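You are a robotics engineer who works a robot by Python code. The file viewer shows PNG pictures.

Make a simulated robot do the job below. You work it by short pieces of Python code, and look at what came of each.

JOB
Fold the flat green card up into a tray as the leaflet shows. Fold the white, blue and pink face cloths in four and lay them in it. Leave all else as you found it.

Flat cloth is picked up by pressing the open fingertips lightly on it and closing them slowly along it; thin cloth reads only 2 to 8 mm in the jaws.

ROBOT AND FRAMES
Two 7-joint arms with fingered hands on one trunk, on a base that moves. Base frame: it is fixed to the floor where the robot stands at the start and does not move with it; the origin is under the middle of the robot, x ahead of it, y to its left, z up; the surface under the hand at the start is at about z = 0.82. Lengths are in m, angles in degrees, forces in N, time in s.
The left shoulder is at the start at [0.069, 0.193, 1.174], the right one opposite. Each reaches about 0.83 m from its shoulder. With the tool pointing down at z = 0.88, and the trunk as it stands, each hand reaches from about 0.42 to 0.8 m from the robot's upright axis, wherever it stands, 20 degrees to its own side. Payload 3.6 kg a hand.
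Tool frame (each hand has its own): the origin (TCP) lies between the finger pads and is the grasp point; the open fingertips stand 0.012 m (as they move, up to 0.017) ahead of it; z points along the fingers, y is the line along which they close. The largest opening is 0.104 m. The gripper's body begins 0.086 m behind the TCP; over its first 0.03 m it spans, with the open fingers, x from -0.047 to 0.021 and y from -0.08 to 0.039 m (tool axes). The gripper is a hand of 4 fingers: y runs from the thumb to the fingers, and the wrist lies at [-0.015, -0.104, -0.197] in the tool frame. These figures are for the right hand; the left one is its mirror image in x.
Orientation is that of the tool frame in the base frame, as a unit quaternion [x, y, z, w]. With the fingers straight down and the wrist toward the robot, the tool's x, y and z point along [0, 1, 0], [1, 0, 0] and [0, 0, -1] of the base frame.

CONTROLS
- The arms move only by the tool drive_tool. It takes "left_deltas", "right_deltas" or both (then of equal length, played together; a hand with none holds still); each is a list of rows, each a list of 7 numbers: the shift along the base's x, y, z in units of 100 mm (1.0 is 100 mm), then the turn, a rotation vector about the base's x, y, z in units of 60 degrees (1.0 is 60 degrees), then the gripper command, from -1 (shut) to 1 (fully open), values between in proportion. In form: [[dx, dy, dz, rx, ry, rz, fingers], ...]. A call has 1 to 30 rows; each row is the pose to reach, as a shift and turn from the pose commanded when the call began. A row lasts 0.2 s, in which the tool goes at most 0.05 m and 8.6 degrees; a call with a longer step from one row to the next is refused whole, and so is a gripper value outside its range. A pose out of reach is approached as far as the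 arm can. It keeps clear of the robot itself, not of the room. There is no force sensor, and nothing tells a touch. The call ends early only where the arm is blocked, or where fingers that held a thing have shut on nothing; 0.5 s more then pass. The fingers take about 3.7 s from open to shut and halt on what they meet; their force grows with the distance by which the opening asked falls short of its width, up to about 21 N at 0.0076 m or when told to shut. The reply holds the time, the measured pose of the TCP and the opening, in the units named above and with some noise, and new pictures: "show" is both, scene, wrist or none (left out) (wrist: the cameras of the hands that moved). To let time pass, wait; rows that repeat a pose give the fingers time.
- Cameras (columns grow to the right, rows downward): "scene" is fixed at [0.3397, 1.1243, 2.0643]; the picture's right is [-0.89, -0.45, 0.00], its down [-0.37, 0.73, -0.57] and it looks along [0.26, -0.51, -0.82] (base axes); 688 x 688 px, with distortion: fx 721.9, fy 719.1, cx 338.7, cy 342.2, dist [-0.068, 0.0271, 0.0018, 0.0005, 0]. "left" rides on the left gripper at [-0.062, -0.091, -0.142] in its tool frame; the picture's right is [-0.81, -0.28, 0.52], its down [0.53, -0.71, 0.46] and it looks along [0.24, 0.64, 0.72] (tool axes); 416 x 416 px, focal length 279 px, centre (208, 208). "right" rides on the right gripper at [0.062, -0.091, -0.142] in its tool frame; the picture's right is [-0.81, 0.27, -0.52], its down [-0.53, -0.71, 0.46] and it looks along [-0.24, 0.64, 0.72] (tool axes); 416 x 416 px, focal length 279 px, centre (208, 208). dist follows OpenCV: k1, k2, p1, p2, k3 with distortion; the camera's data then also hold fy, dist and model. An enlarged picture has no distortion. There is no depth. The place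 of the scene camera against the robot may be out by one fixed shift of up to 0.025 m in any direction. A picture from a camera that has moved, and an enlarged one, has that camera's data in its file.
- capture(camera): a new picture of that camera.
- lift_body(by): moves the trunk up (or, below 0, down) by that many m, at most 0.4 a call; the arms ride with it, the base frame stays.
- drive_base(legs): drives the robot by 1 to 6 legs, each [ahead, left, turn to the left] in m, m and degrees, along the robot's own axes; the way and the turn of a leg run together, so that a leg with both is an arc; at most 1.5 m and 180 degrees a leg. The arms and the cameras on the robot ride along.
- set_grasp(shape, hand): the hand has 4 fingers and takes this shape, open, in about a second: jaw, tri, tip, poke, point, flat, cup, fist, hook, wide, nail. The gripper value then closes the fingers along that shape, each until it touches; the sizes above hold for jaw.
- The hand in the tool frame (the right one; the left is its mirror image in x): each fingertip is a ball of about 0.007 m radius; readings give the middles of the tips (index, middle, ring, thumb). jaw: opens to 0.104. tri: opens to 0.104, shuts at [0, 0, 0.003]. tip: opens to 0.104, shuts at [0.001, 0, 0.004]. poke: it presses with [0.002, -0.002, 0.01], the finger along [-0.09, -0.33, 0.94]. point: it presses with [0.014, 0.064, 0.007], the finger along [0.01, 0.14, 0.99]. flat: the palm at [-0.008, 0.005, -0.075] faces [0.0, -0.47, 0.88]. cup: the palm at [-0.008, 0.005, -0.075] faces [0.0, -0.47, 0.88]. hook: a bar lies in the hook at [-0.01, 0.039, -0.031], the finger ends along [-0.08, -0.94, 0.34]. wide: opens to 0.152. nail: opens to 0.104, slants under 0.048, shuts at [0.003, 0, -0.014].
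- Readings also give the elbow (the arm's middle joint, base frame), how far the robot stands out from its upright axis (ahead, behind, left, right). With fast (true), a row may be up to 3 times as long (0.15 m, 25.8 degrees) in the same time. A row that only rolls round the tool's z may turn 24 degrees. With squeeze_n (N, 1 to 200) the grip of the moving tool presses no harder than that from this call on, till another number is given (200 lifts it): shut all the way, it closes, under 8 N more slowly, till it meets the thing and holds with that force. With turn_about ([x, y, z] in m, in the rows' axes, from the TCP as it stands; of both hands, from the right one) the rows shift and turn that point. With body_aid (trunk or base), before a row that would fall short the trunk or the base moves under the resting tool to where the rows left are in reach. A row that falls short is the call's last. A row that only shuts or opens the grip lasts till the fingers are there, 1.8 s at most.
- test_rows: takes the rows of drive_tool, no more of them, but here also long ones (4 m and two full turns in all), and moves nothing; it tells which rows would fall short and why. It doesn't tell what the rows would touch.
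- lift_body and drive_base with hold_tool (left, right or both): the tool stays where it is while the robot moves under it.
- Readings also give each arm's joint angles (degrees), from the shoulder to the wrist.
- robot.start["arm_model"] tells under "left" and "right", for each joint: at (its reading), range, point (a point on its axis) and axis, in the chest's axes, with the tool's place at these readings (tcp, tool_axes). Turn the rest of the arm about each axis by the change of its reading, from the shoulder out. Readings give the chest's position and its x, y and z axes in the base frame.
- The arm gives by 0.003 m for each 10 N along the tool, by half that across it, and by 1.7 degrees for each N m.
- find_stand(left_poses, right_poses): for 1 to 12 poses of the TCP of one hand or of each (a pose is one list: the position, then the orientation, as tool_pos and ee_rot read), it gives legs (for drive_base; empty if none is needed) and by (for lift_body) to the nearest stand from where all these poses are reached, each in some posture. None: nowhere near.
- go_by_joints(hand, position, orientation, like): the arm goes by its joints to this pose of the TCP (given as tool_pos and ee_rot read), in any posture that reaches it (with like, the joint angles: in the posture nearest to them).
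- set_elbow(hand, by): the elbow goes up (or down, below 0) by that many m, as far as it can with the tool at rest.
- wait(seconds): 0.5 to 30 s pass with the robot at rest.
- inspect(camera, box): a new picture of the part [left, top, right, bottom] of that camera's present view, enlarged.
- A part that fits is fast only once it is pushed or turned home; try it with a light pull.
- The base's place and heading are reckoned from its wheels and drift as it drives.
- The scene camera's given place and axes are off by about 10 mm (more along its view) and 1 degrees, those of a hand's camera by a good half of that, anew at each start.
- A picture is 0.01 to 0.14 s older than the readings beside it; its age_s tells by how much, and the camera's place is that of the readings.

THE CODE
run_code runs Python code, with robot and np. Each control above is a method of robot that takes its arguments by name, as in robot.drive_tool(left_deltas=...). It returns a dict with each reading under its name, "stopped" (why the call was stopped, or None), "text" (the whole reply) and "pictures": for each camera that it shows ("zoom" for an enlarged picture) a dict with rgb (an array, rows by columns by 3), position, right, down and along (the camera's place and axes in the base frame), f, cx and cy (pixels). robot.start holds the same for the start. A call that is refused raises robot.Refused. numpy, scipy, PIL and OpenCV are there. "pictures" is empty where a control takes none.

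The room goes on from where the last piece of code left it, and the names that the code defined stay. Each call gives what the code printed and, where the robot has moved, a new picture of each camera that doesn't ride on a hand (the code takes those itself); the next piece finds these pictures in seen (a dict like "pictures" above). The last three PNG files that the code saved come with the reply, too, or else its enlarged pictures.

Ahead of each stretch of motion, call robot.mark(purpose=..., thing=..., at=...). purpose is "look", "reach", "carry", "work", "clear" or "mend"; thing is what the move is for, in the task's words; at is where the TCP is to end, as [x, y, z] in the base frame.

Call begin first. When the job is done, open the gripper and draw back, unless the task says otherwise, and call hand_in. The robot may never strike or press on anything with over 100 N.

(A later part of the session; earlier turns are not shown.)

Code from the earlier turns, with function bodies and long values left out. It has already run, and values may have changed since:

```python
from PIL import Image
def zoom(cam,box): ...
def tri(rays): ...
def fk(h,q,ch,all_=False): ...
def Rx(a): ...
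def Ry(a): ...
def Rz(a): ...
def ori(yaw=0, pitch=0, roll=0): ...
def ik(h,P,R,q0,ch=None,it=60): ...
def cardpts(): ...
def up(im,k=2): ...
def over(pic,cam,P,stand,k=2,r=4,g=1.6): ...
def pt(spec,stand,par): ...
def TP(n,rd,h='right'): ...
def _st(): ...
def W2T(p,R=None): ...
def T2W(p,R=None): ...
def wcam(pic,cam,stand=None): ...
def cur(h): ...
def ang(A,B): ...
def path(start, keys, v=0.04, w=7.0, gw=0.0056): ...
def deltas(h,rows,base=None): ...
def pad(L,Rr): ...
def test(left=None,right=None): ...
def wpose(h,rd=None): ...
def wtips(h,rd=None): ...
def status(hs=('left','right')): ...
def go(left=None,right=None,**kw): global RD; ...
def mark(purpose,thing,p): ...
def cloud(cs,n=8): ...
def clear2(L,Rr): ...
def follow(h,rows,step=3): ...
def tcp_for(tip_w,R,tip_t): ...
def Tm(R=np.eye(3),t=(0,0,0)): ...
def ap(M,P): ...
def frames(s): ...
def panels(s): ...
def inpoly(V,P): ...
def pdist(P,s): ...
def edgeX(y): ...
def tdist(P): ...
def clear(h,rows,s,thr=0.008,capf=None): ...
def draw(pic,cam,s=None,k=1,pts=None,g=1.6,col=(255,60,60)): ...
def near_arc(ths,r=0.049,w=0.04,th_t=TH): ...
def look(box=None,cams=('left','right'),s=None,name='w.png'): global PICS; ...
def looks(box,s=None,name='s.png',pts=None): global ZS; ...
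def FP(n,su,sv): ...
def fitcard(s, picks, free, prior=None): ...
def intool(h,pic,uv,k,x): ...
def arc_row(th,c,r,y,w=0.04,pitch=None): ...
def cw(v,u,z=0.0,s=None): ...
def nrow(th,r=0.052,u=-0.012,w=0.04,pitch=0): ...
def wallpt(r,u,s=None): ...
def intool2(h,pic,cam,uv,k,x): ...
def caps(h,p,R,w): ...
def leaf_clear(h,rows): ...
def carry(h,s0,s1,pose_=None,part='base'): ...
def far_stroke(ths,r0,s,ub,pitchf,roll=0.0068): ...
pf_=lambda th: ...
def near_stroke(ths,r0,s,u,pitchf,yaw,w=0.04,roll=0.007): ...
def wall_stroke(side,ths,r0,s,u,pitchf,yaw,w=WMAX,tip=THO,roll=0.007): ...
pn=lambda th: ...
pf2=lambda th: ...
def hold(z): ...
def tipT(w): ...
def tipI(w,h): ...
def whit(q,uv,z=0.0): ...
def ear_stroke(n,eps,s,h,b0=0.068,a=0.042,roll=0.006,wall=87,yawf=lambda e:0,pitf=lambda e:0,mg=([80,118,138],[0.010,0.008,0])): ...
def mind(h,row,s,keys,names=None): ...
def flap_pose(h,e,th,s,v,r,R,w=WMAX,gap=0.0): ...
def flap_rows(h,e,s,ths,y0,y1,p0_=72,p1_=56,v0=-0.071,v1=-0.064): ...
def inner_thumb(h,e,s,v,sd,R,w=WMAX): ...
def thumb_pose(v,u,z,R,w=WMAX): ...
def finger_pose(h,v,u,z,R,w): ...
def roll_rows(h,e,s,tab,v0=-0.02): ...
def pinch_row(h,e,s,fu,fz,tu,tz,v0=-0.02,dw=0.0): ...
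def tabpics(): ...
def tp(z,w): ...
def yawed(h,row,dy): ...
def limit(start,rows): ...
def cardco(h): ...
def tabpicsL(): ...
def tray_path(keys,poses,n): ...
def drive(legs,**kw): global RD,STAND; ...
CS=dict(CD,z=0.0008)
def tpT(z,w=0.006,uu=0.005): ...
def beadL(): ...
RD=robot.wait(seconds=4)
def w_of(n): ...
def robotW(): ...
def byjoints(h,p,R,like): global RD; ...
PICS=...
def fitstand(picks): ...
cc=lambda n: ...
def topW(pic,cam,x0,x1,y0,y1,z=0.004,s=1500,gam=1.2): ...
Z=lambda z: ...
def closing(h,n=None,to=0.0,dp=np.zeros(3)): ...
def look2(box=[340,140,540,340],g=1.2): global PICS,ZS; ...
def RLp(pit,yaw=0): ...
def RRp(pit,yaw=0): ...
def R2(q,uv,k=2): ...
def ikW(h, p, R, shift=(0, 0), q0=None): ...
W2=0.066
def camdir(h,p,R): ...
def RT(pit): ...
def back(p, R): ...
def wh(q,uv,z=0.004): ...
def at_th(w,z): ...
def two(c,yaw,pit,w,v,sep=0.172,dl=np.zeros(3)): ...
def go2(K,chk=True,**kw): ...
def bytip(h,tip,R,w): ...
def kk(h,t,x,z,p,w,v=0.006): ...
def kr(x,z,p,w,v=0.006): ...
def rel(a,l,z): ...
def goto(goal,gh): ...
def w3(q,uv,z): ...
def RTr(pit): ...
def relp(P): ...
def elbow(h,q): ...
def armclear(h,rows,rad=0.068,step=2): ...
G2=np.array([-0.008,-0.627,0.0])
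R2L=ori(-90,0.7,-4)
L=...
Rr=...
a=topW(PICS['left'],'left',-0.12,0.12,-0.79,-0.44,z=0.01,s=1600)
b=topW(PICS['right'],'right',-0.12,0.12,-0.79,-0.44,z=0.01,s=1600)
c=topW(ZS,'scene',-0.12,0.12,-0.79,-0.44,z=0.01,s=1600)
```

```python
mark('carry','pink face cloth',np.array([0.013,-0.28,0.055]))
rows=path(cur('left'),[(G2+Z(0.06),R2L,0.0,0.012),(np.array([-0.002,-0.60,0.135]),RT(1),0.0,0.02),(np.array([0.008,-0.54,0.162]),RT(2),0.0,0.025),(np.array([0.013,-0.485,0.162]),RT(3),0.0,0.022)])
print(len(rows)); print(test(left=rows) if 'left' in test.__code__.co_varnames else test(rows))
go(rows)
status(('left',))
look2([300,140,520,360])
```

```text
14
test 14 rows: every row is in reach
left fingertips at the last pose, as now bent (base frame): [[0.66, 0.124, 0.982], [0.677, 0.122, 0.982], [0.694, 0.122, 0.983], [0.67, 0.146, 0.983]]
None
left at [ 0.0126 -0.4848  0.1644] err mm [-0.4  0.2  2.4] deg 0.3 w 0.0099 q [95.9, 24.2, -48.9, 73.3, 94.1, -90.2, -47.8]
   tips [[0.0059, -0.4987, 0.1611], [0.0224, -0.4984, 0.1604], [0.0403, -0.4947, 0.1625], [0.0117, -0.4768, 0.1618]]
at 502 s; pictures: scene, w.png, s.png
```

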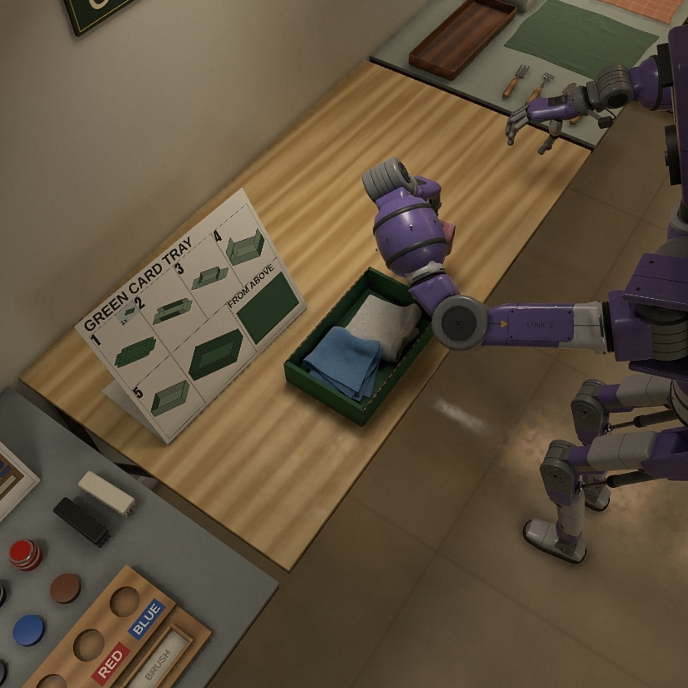

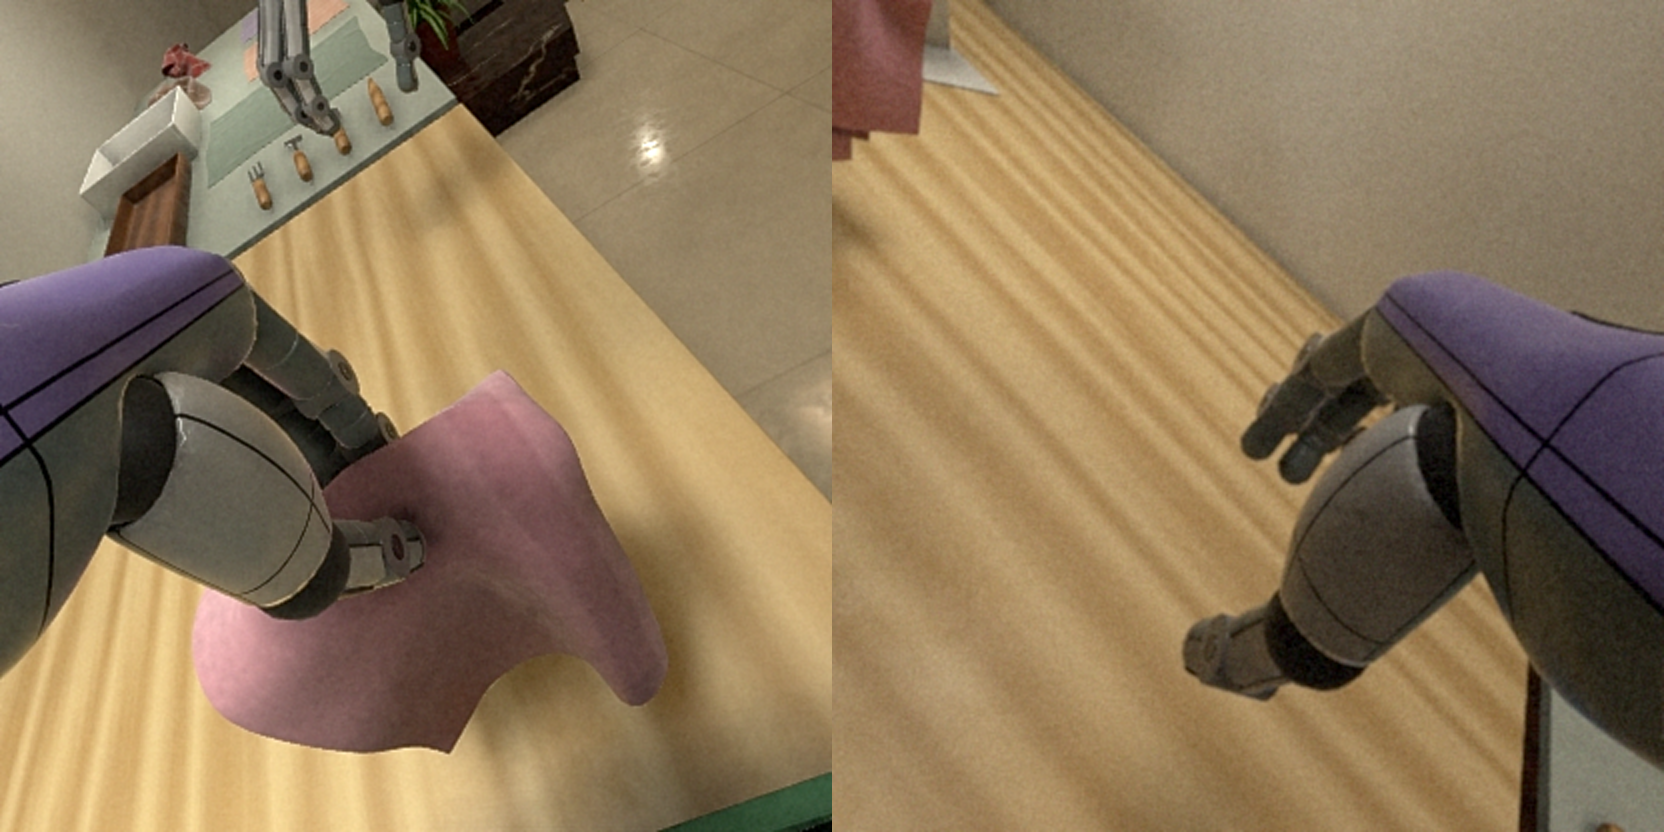

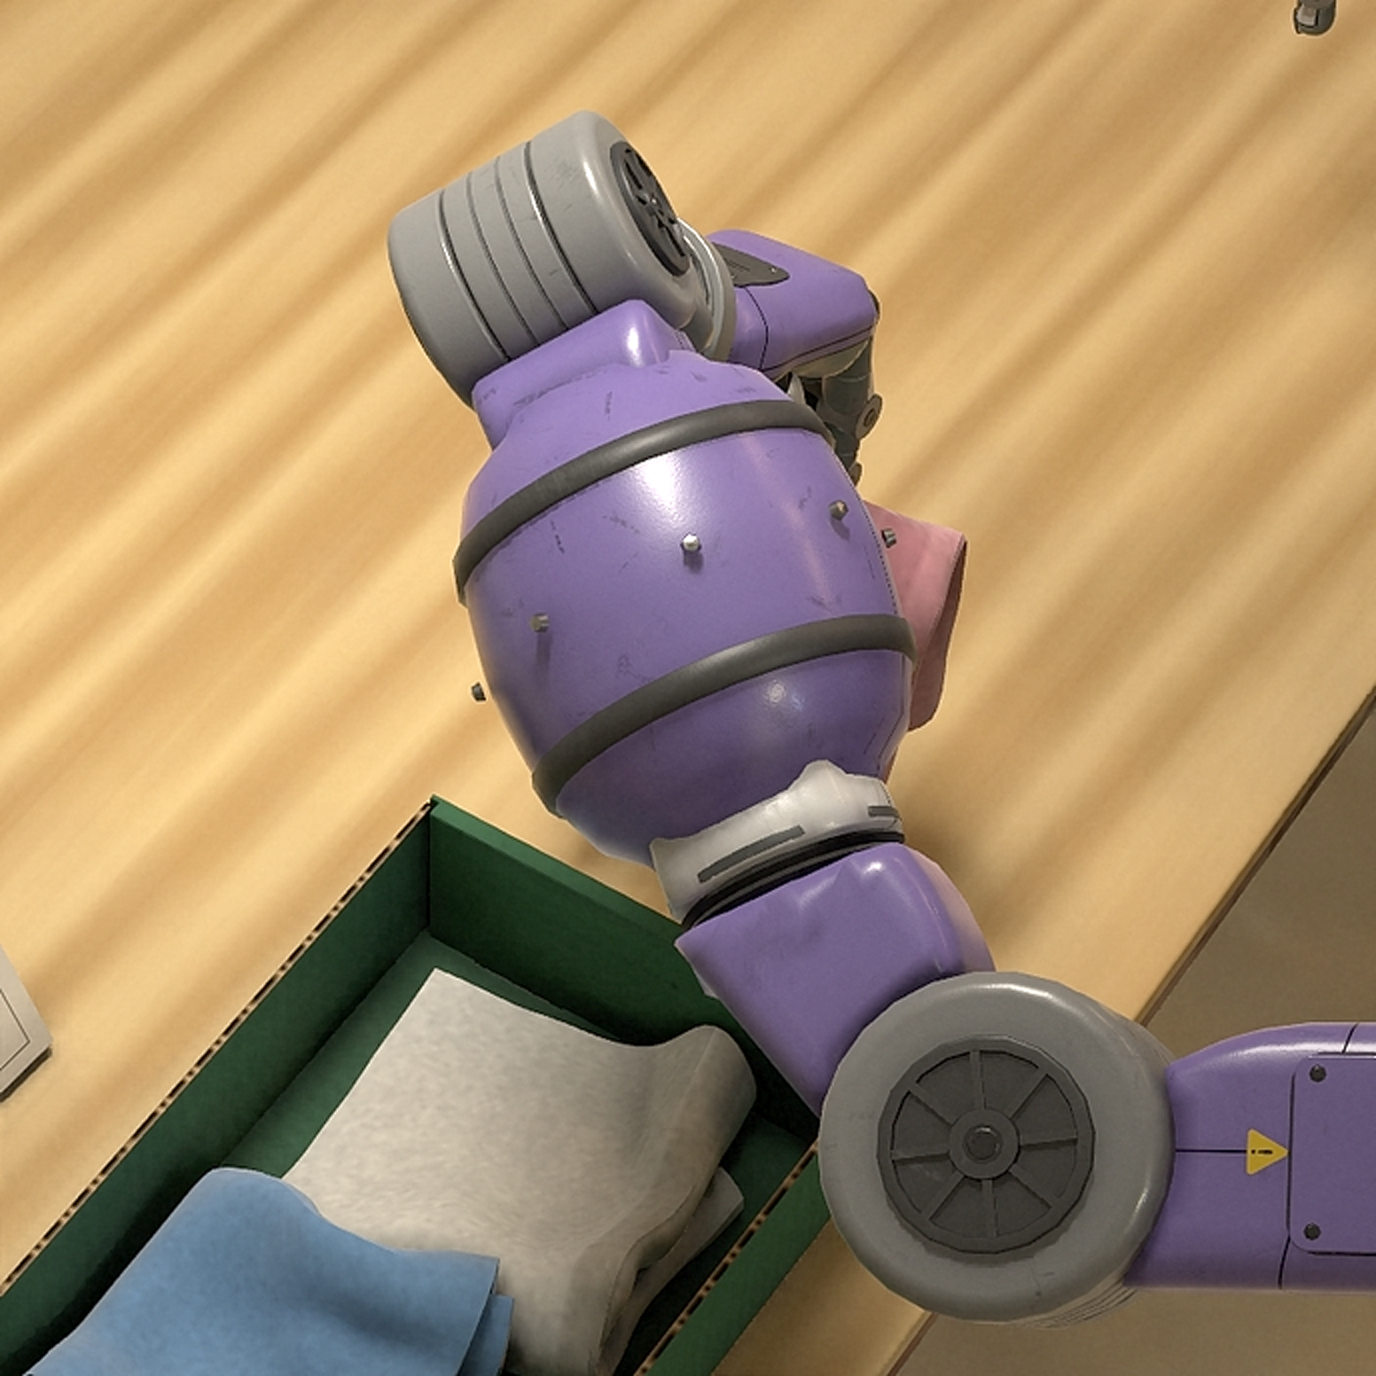

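```python
zr=zoom('right',[0,0,110,110]); Image.fromarray(draw(zr,'right',None,2,g=1.3)).save('r.png')
q=PICS['right']
for uv in [((920-832)/2,132/2),((870-832)/2,138/2),((851-832)/2,158/2)]:
    print([w3(q,uv,z).round(3) for z in (0.03,0.04,0.05,0.06)])
q=PICS['left']
for uv in [(450/2,752/2),(640/2,703/2),(195/2,640/2),(500/2,370/2)]:
    print([w3(q,uv,z).round(3) for z in (0.04,0.05,0.1,0.15)])
```

```text
[array([2.304, 1.741, 0.03 ]), array([2.287, 1.722, 0.04 ]), array([2.269, 1.704, 0.05 ]), array([2.251, 1.686, 0.06 ])]
[array([2.172, 1.705, 0.03 ]), array([2.155, 1.687, 0.04 ]), array([2.139, 1.669, 0.05 ]), array([2.122, 1.651, 0.06 ])]
[array([2.079, 1.637, 0.03 ]), array([2.063, 1.62 , 0.04 ]), array([2.048, 1.603, 0.05 ]), array([2.032, 1.586, 0.06 ])]
[array([ 1.313, -1.625,  0.04 ]), array([ 1.307, -1.607,  0.05 ]), array([ 1.276, -1.522,  0.1  ]), array([ 1.245, -1.436,  0.15 ])]
[array([ 0.933, -1.367,  0.04 ]), array([ 0.93 , -1.352,  0.05 ]), array([ 0.916, -1.278,  0.1  ]), array([ 0.902, -1.204,  0.15 ])]
[array([ 2.012, -2.939,  0.04 ]), array([ 1.999, -2.909,  0.05 ]), array([ 1.936, -2.763,  0.1  ]), array([ 1.872, -2.617,  0.15 ])]
[array([ 0.881, -3.079,  0.04 ]), array([ 0.879, -3.049,  0.05 ]), array([ 0.867, -2.896,  0.1  ]), array([ 0.856, -2.743,  0.15 ])]
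at 503 s; pictures: r.png
```

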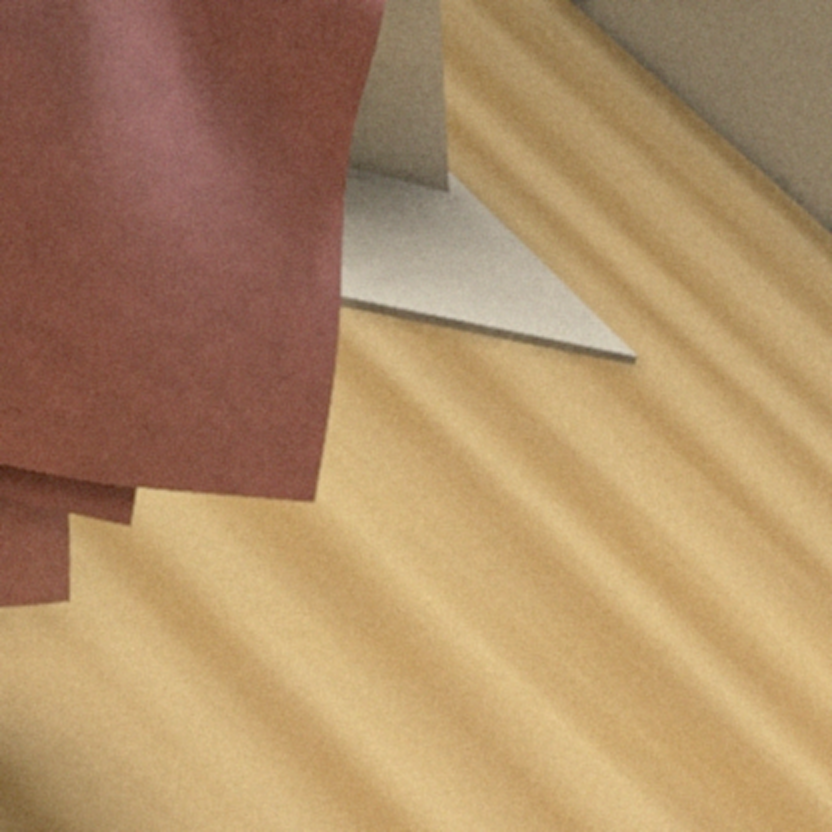

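```python
qr=wcam(PICS['right'],'right'); ql=wcam(PICS['left'],'left'); qz=wcam(zr,'right')
print('right zoom corners')
for uv in [(316,501),(131,524),(69,600)]:
    print([w3(qz,uv,z).round(3).tolist() for z in (0.02,0.03,0.04,0.05,0.06)])
print('left')
for uv in [(450,752),(640,703),(195,640),(500,370)]:
    print([w3(ql,uv,z).round(3).tolist() for z in (0.03,0.04,0.05,0.1,0.15)])
for uv in [(316,501),(131,524),(69,600)]:
    print(tri([R2(qz,uv),R2(ql,(450,752))]))
```

```text
right zoom corners
[[0.163, -0.422, 0.02], [0.149, -0.438, 0.03], [0.135, -0.454, 0.04], [0.121, -0.47, 0.05], [0.107, -0.486, 0.06]]
[[0.114, -0.433, 0.02], [0.102, -0.449, 0.03], [0.089, -0.464, 0.04], [0.077, -0.48, 0.05], [0.065, -0.496, 0.06]]
[[0.084, -0.458, 0.02], [0.073, -0.473, 0.03], [0.062, -0.488, 0.04], [0.051, -0.502, 0.05], [0.04, -0.517, 0.06]]
left
[[0.068, -0.453, 0.03], [0.064, -0.45, 0.04], [0.06, -0.448, 0.05], [0.04, -0.435, 0.1], [0.02, -0.423, 0.15]]
[[-0.019, -0.439, 0.03], [-0.02, -0.437, 0.04], [-0.021, -0.435, 0.05], [-0.025, -0.425, 0.1], [-0.029, -0.415, 0.15]]
[[0.218, -0.576, 0.03], [0.209, -0.569, 0.04], [0.199, -0.562, 0.05], [0.151, -0.527, 0.1], [0.103, -0.492, 0.15]]
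[[-0.041, -0.643, 0.03], [-0.041, -0.634, 0.04], [-0.041, -0.624, 0.05], [-0.041, -0.577, 0.1], [-0.041, -0.529, 0.15]]
(array([ 0.09084208, -0.46512514,  0.04261346]), [0.0291, 0.0291])
(array([ 0.07960222, -0.45800308,  0.03345011]), [0.0132, 0.0132])
(array([ 0.07831716, -0.45796255,  0.01859508]), [0.0058, 0.0058])
at 503 s; pictures: none, as the robot has not moved
```

```python
X0=0.012
keys=[(np.array([X0,y,z]),RT(p),0.0,0.018) for y,z,p in [(-0.435,0.136,8),(-0.385,0.12,13),(-0.335,0.102,17),(-0.295,0.085,20),(-0.272,0.072,21)]]
rows=path(cur('left'),keys); print(len(rows)); test(rows); clear('left',rows,CS,0.02); armclear('left',rows); 
P,rad,nm=cloud(caps('left',*rows[-1]),10)
for n in np.unique(nm):
    m=nm==n; j=np.argmin(P[m][:,2]-rad[m]); print(n,(P[m][j]).round(3),round(float(rad[m][j]),3))
```

```text
13
test 13 rows: every row is in reach
left fingertips at the last pose, as now bent (base frame): [[0.683, 0.336, 0.897], [0.699, 0.334, 0.895], [0.717, 0.336, 0.897], [0.691, 0.357, 0.89]]
left near: {}
left arm-tray clearance (0.083, 12, [0.047, -0.105, 0.217], [-0.237, -0.159, 0.242], np.float64(0.0))
cam [-0.003 -0.142  0.185] 0.02
index0 [ 0.008 -0.288  0.116] 0.009
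index1 [ 0.006 -0.284  0.089] 0.009
index2 [ 0.005 -0.28   0.071] 0.007
mid0 [ 0.025 -0.298  0.122] 0.009
mid1 [ 0.023 -0.287  0.089] 0.009
mid2 [ 0.022 -0.281  0.07 ] 0.007
palm1 [ 0.016 -0.26   0.166] 0.022
palm2 [ 0.047 -0.262  0.164] 0.022
ring0 [ 0.045 -0.292  0.116] 0.009
ring1 [ 0.041 -0.286  0.089] 0.009
ring2 [ 0.04  -0.281  0.073] 0.007
th0 [ 0.017 -0.223  0.106] 0.016
th1 [ 0.014 -0.244  0.081] 0.009
th2 [ 0.012 -0.266  0.067] 0.007
wrist [ 0.041 -0.157  0.185] 0.042
at 503 s; pictures: scene
```

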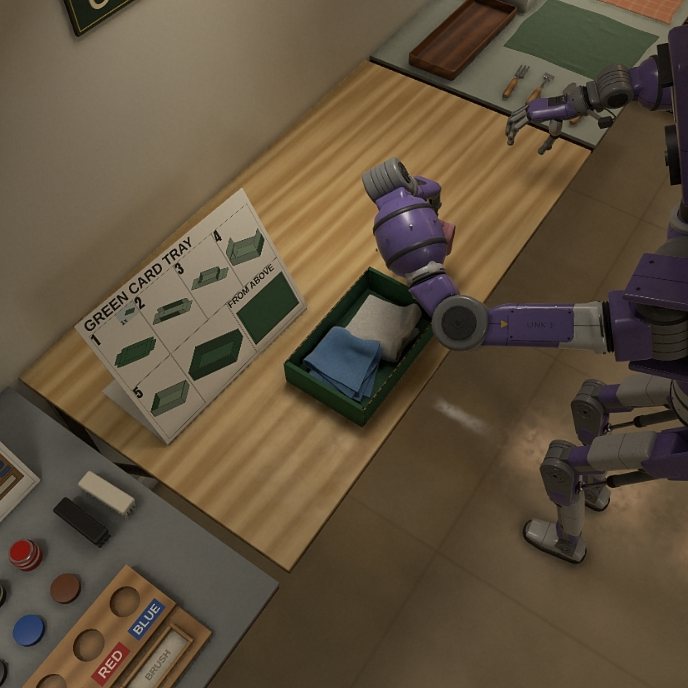

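```python
X0=0.007
keys=[(np.array([x,y,z]),RT(p),0.0,0.018) for x,y,z,p in [(0.008,-0.435,0.136,8),(X0,-0.385,0.12,13),(X0,-0.335,0.102,17),(X0+0.001,-0.295,0.085,20),(X0+0.002,-0.272,0.072,21)]]
rows=path(cur('left'),keys)
go(rows); status(('left',)); look2([270,230,470,430])
```

```text
left at [ 0.0081 -0.2724  0.0737] err mm [-0.9 -0.4  1.7] deg 0.5 w 0.0092 q [85.2, 38.0, -36.9, 43.5, 108.4, -101.5, -91.3]
   tips [[0.0027, -0.2865, 0.0753], [0.0178, -0.2866, 0.0741], [0.0339, -0.2815, 0.0738], [0.0068, -0.2658, 0.0684]]
at 506 s; pictures: scene, w.png, s.png
```

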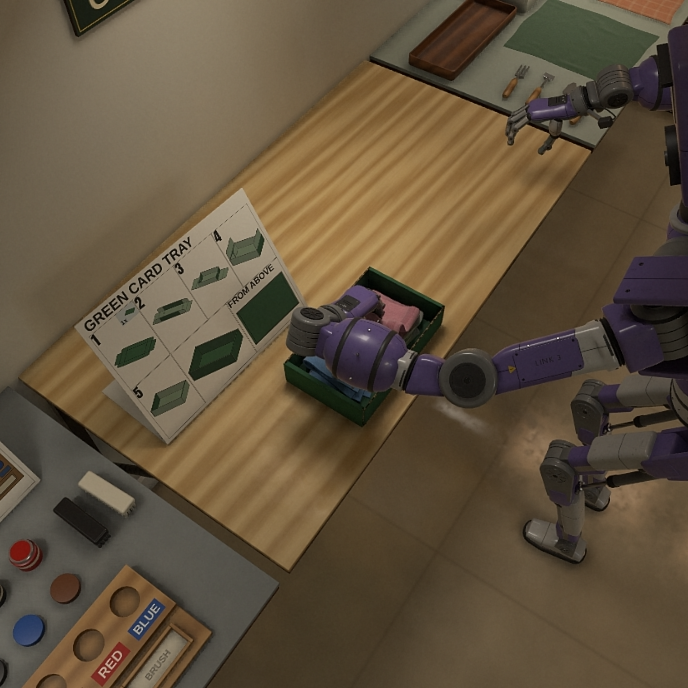

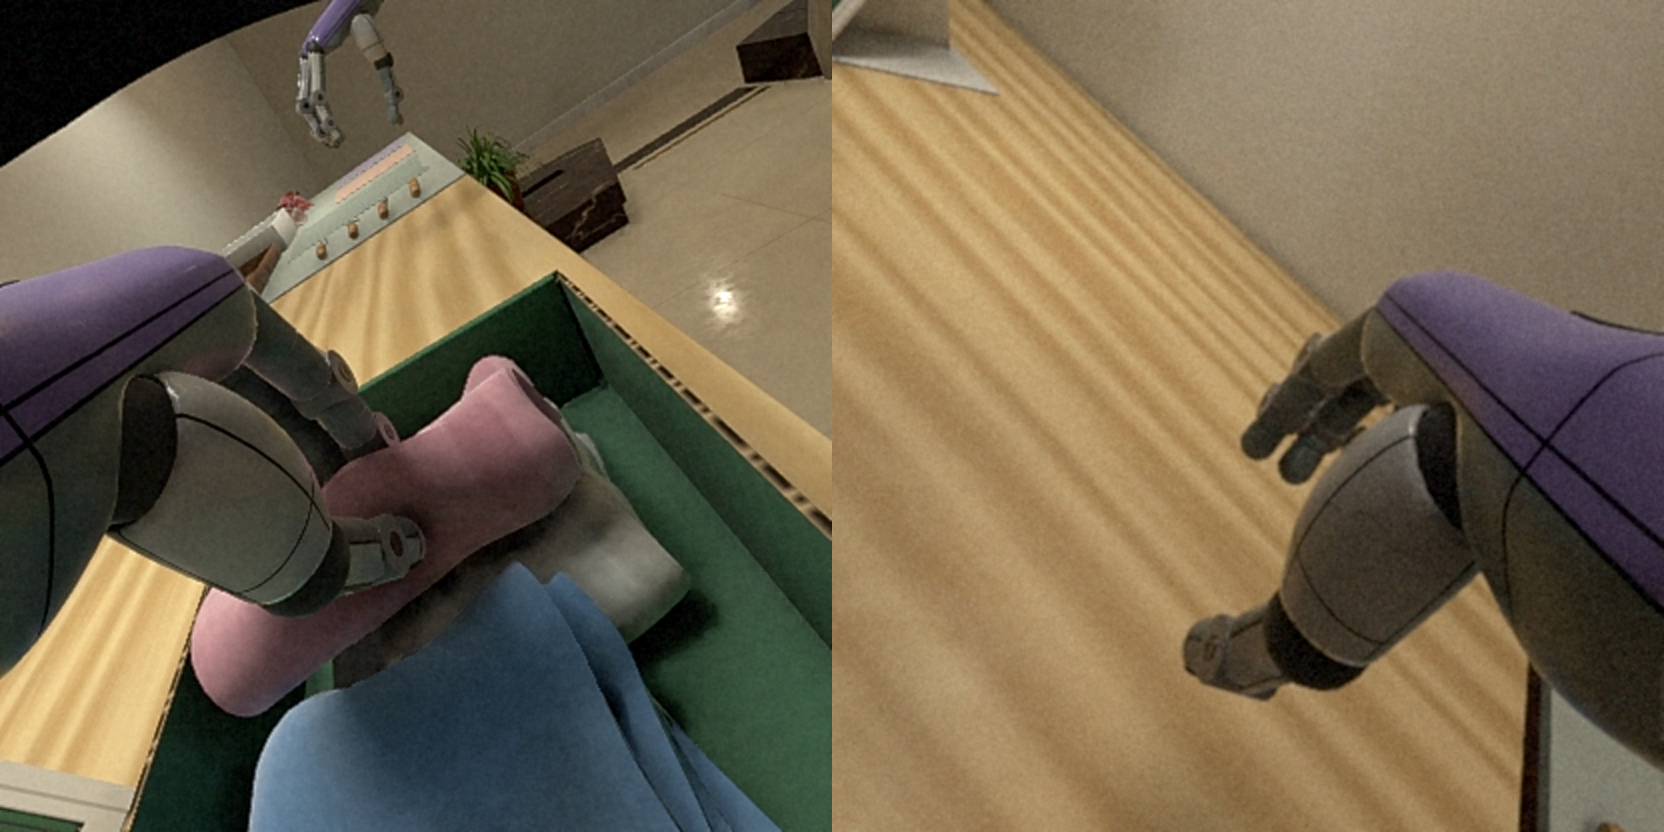

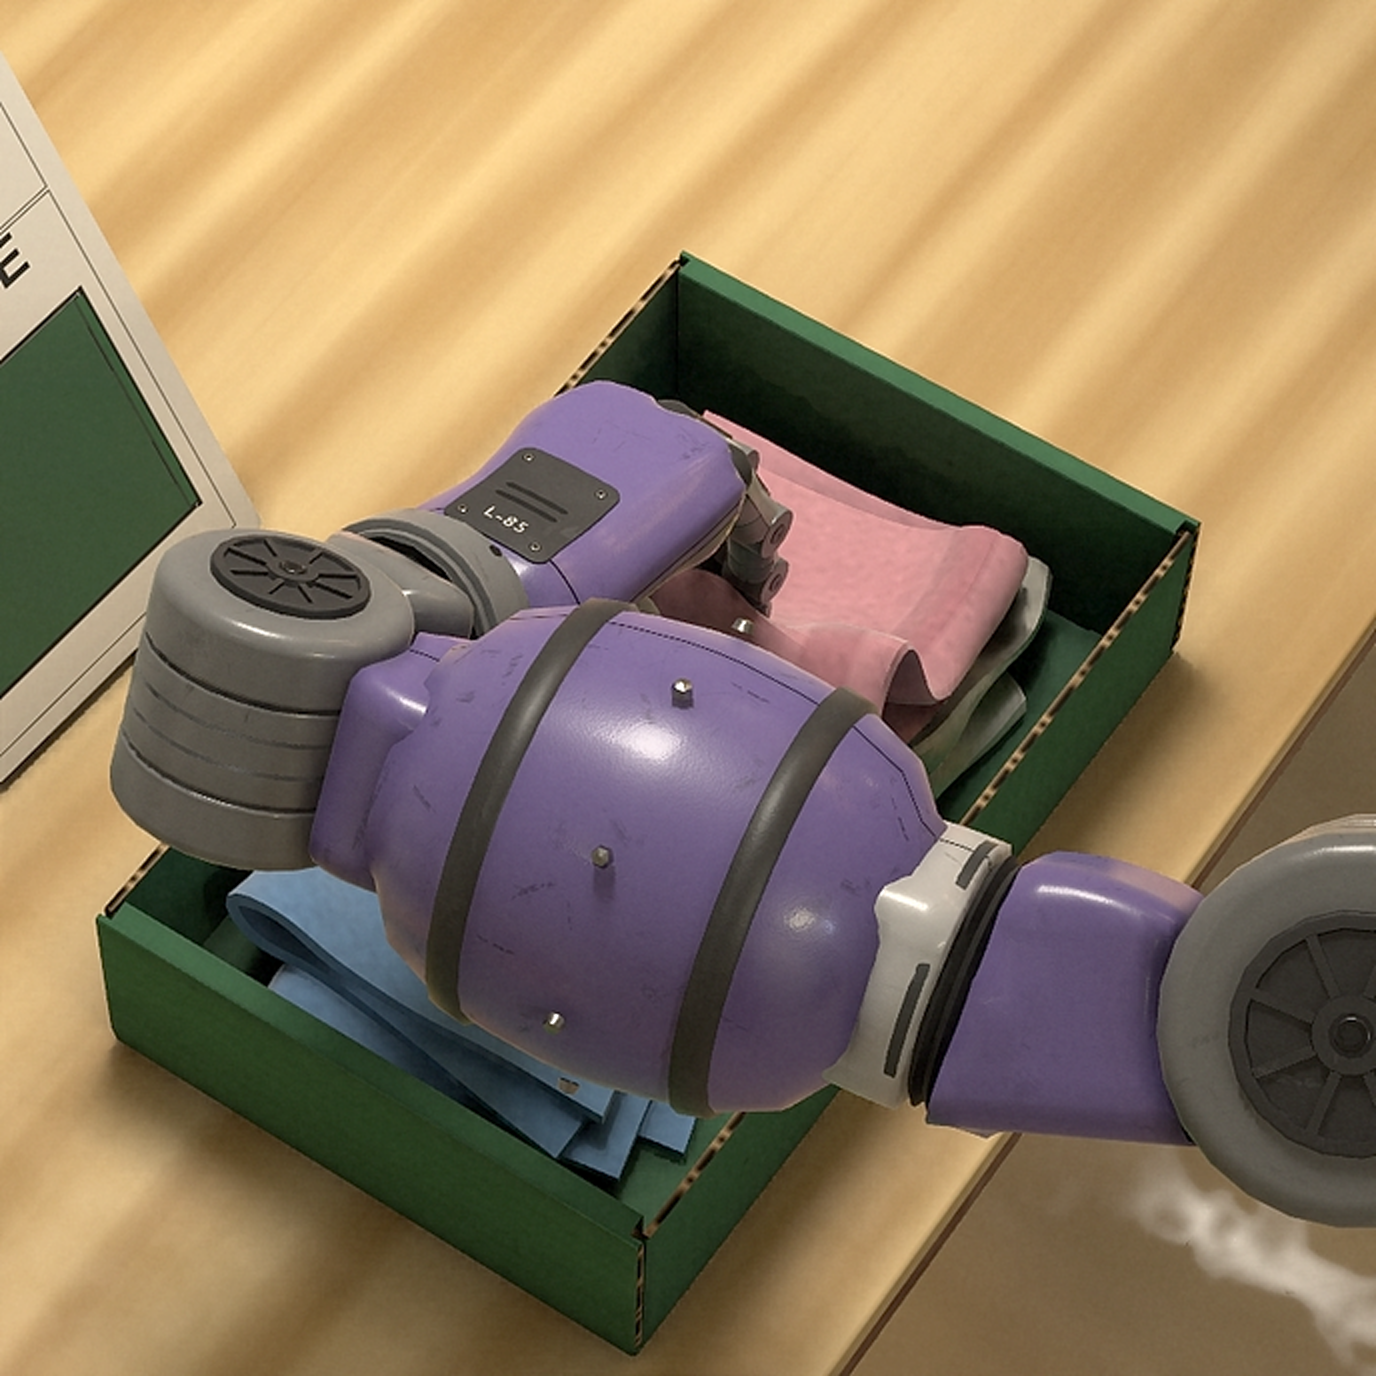

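```python
rows=path(cur('left'),[(np.array([0.009,-0.278,0.052]),RT(20),0.0,0.01)])
go(rows)
mark('clear','pink face cloth',np.array([0.0,-0.27,0.15]))
rows=path(cur('left'),[(np.array([0.009,-0.278,0.054]),RT(16),0.018,0.01),(np.array([0.009,-0.277,0.064]),RT(10),0.034,0.01),(np.array([0.009,-0.275,0.088]),RT(5),0.05,0.014),(np.array([0.0,-0.27,0.15]),RT(3),0.06,0.025)])
print(len(rows)); clear('left',rows,CS,0.02); go(rows); status(('left',)); look2([270,230,470,430])
```

```text
12
left near: {}
left at [-0.001  -0.2705  0.1518] err mm [-1.  -0.5  1.8] deg 0.2 w 0.0591 q [91.7, 44.5, -41.3, 66.7, 101.3, -102.1, -70.1]
   tips [[-0.0081, -0.3078, 0.1499], [0.0076, -0.3082, 0.1498], [0.0239, -0.3084, 0.1509], [0.0003, -0.2332, 0.1474]]
at 510 s; pictures: scene, w.png, s.png
```

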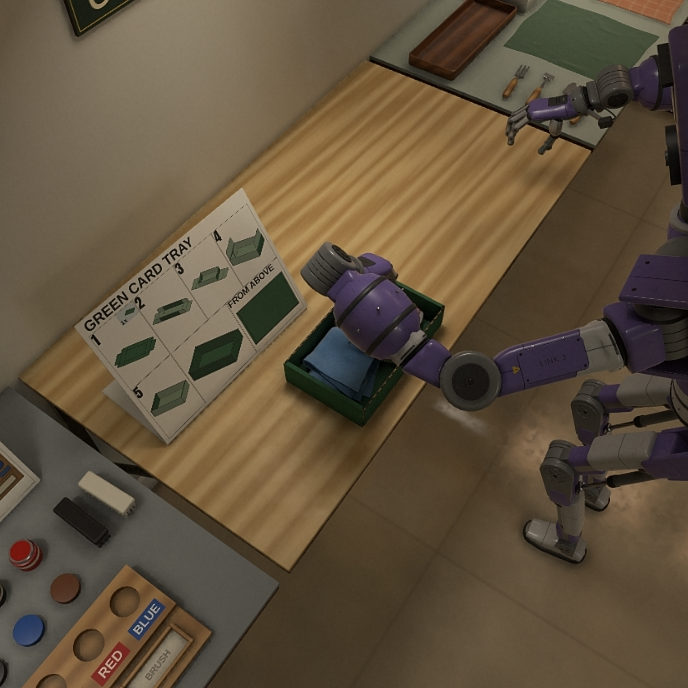

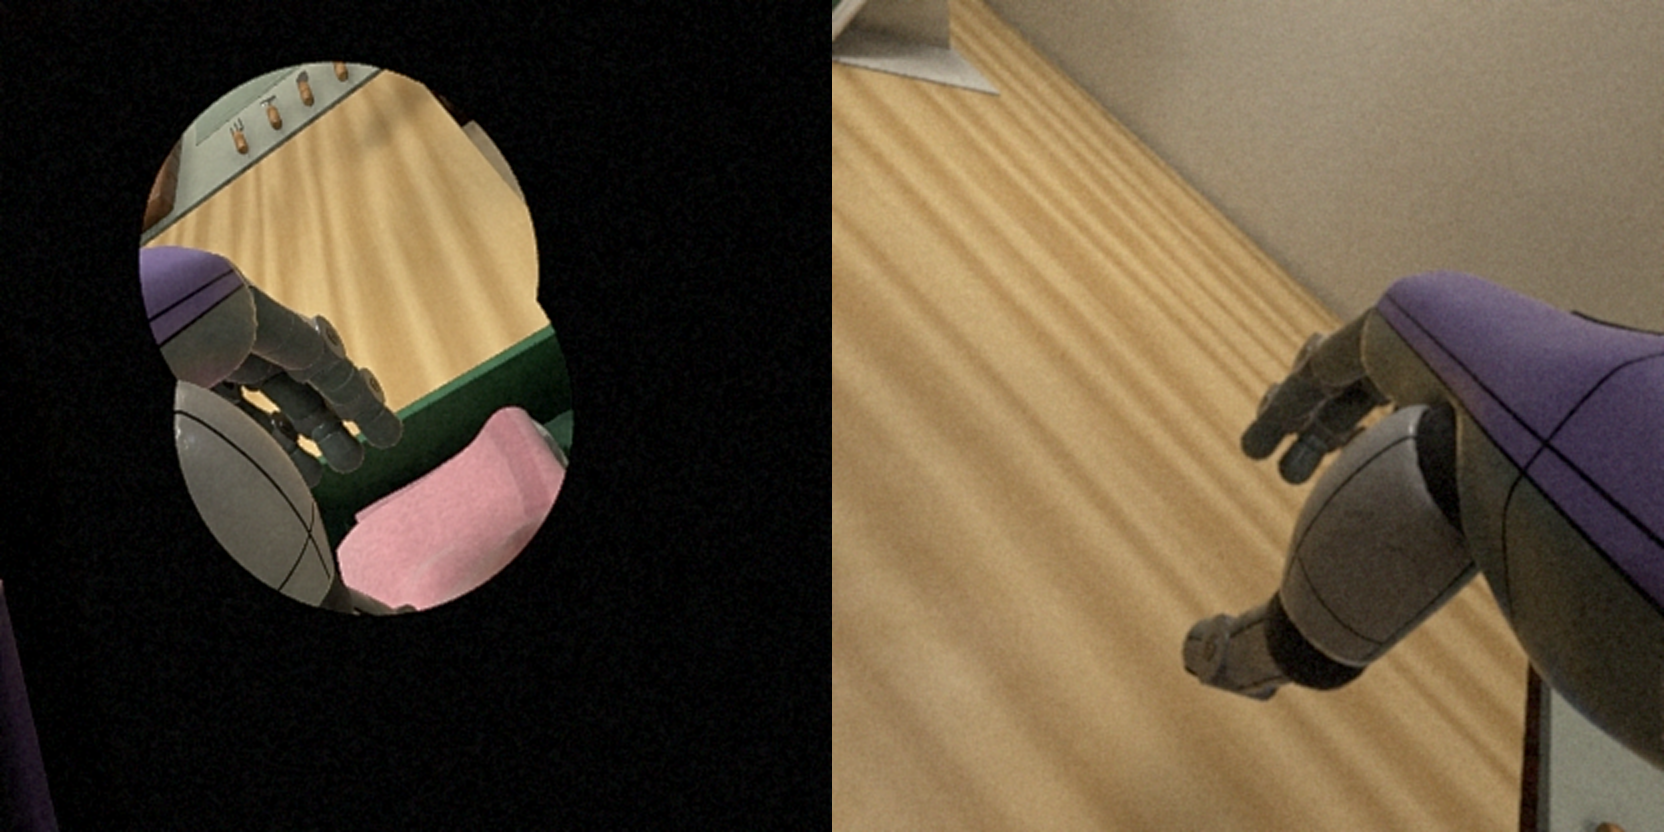

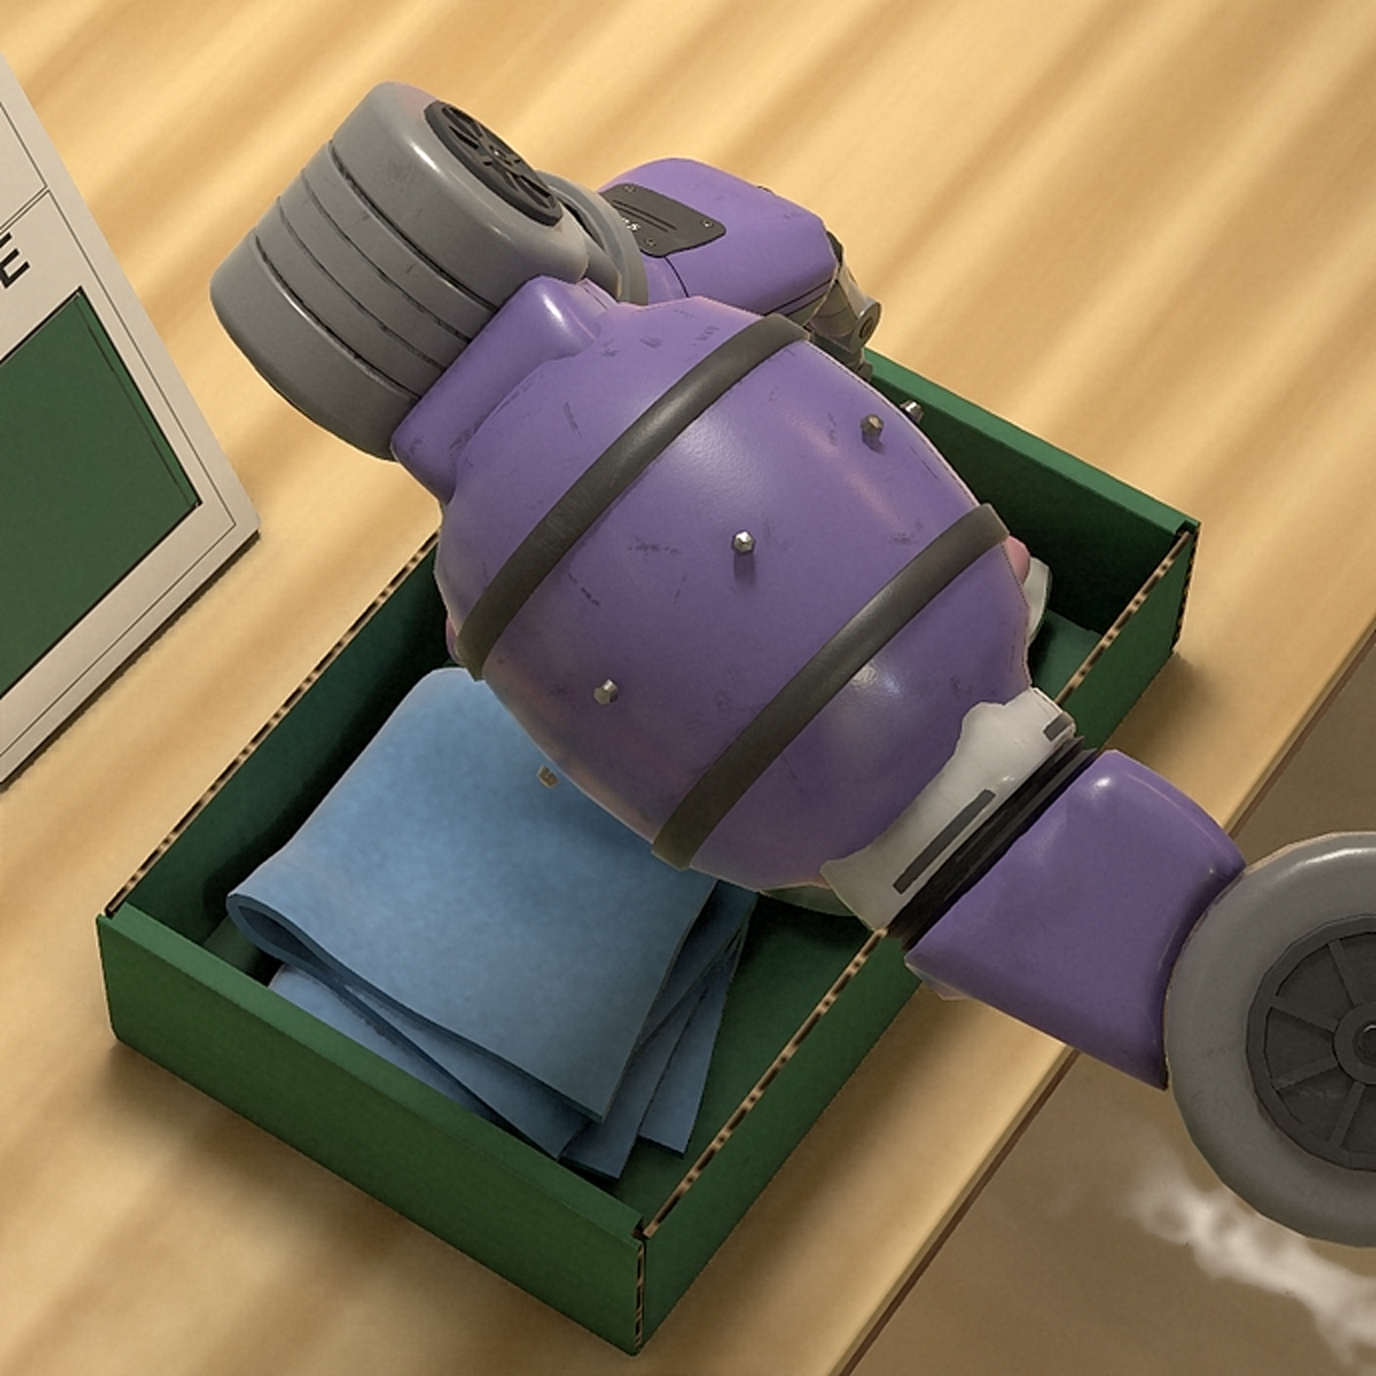

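```python
for yaw,pit,p in [(-10,20,(-0.15,-0.30,0.17)),(-20,25,(-0.16,-0.32,0.17)),(-10,30,(-0.15,-0.28,0.18))]:
    rowsL=path(cur('left'),[(np.array(p),ori(yaw,pit,-3),0.09)],v=0.03)
    print(yaw,pit,p,len(rowsL)); test(rowsL); clear('left',rowsL,CS,0.05); armclear('left',rowsL)
print(robotW(), RD['left_elbow'] if 'left_elbow' in RD else RD.keys())
```

```text
-10 20 (-0.15, -0.3, 0.17) 13
test 13 rows: left hand would fall short: row 11, 12, 13 (row 11: joint 4 at its end (1 is at the shoulder); short by 0.007 m and 3.0 degrees; the last pose is in reach with the trunk moved by 0.1 m; with body_aid the robot looks for a place from which the rows are in reach)
left fingertips at the last pose, as now bent (base frame): [[0.559, 0.323, 1.003], [0.565, 0.339, 1.002], [0.568, 0.355, 1.004], [0.493, 0.349, 0.977]]
left near: {}
left arm-tray clearance (0.176, 0, [-0.138, -0.132, 0.303], [-0.265, -0.115, 0.273], np.float64(0.0))
-20 25 (-0.16, -0.32, 0.17) 11
test 11 rows: left hand would fall short: row 10, 11 (row 10: joint 4 at its end (1 is at the shoulder); short by 0.016 m and 6.0 degrees; the last pose is in reach with the trunk moved by 0.1 m; with body_aid the robot looks for a place from which the rows are in reach)
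left fingertips at the last pose, as now bent (base frame): [[0.543, 0.299, 1.006], [0.551, 0.314, 1.005], [0.558, 0.329, 1.007], [0.485, 0.335, 0.974]]
left near: {}
left arm-tray clearance (0.175, 0, [-0.142, -0.131, 0.302], [-0.268, -0.113, 0.271], np.float64(0.0))
-10 30 (-0.15, -0.28, 0.18) 13
test 13 rows: left hand would fall short: row 11, 12, 13 (row 11: joint 4 at its end (1 is at the shoulder); short by 0.007 m and 3.0 degrees; the last pose is in reach with the trunk moved by 0.1 m; with body_aid the robot looks for a place from which the rows are in reach)
left fingertips at the last pose, as now bent (base frame): [[0.56, 0.343, 1.019], [0.565, 0.359, 1.018], [0.568, 0.375, 1.02], [0.499, 0.368, 0.982]]
left near: {}
left arm-tray clearance (0.175, 0, [-0.139, -0.131, 0.303], [-0.266, -0.114, 0.272], np.float64(0.0))
(array([-0.54003174, -0.53056997]), np.float64(-0.1181230117173351)) [0.45, 0.514, 1.088]
at 510 s; pictures: scene
```

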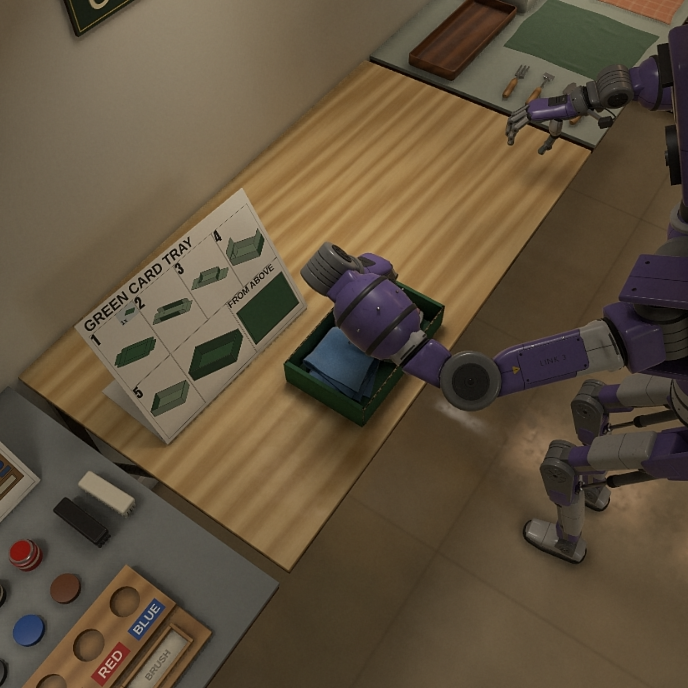

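```python
pe=np.array([-0.13,-0.33,0.175])
rowsL=path(cur('left'),[(pe,ori(-38,10,-3),0.095)],v=0.025)
r=robot.test_rows(left_deltas=deltas('left',rowsL)); print(r['text'])
if 'every row is in reach' in r['text']:
    mark('clear','tray',pe); go(rowsL); status(); look2([270,230,470,430])
```

```text
every row is in reach
left fingertips at the last pose, as now bent (base frame): [[0.565, 0.277, 1.001], [0.577, 0.289, 1.0], [0.588, 0.3, 1.002], [0.517, 0.333, 0.989]]
left at [-0.1308 -0.3308  0.1762] err mm [-0.8 -0.8  1.2] deg 0.5 w 0.0967 q [58.6, 88.1, -29.9, 137.8, 82.1, -45.3, 14.3]
   tips [[-0.0917, -0.3701, 0.1817], [-0.0816, -0.3561, 0.1814], [-0.0704, -0.3423, 0.1842], [-0.1726, -0.2971, 0.1638]]
right at [-0.0613 -0.8388  0.1496] err mm [-1.3  1.2 -0.4] deg 0.5 w 0.0568 q [86.2, 92.1, -66.7, 123.3, 73.6, -31.9, 20.0]
   tips [[-0.0299, -0.8204, 0.1558], [-0.024, -0.8367, 0.1545], [-0.0184, -0.8542, 0.1574], [-0.0937, -0.8516, 0.1372]]
at 512 s; pictures: scene, w.png, s.png
```

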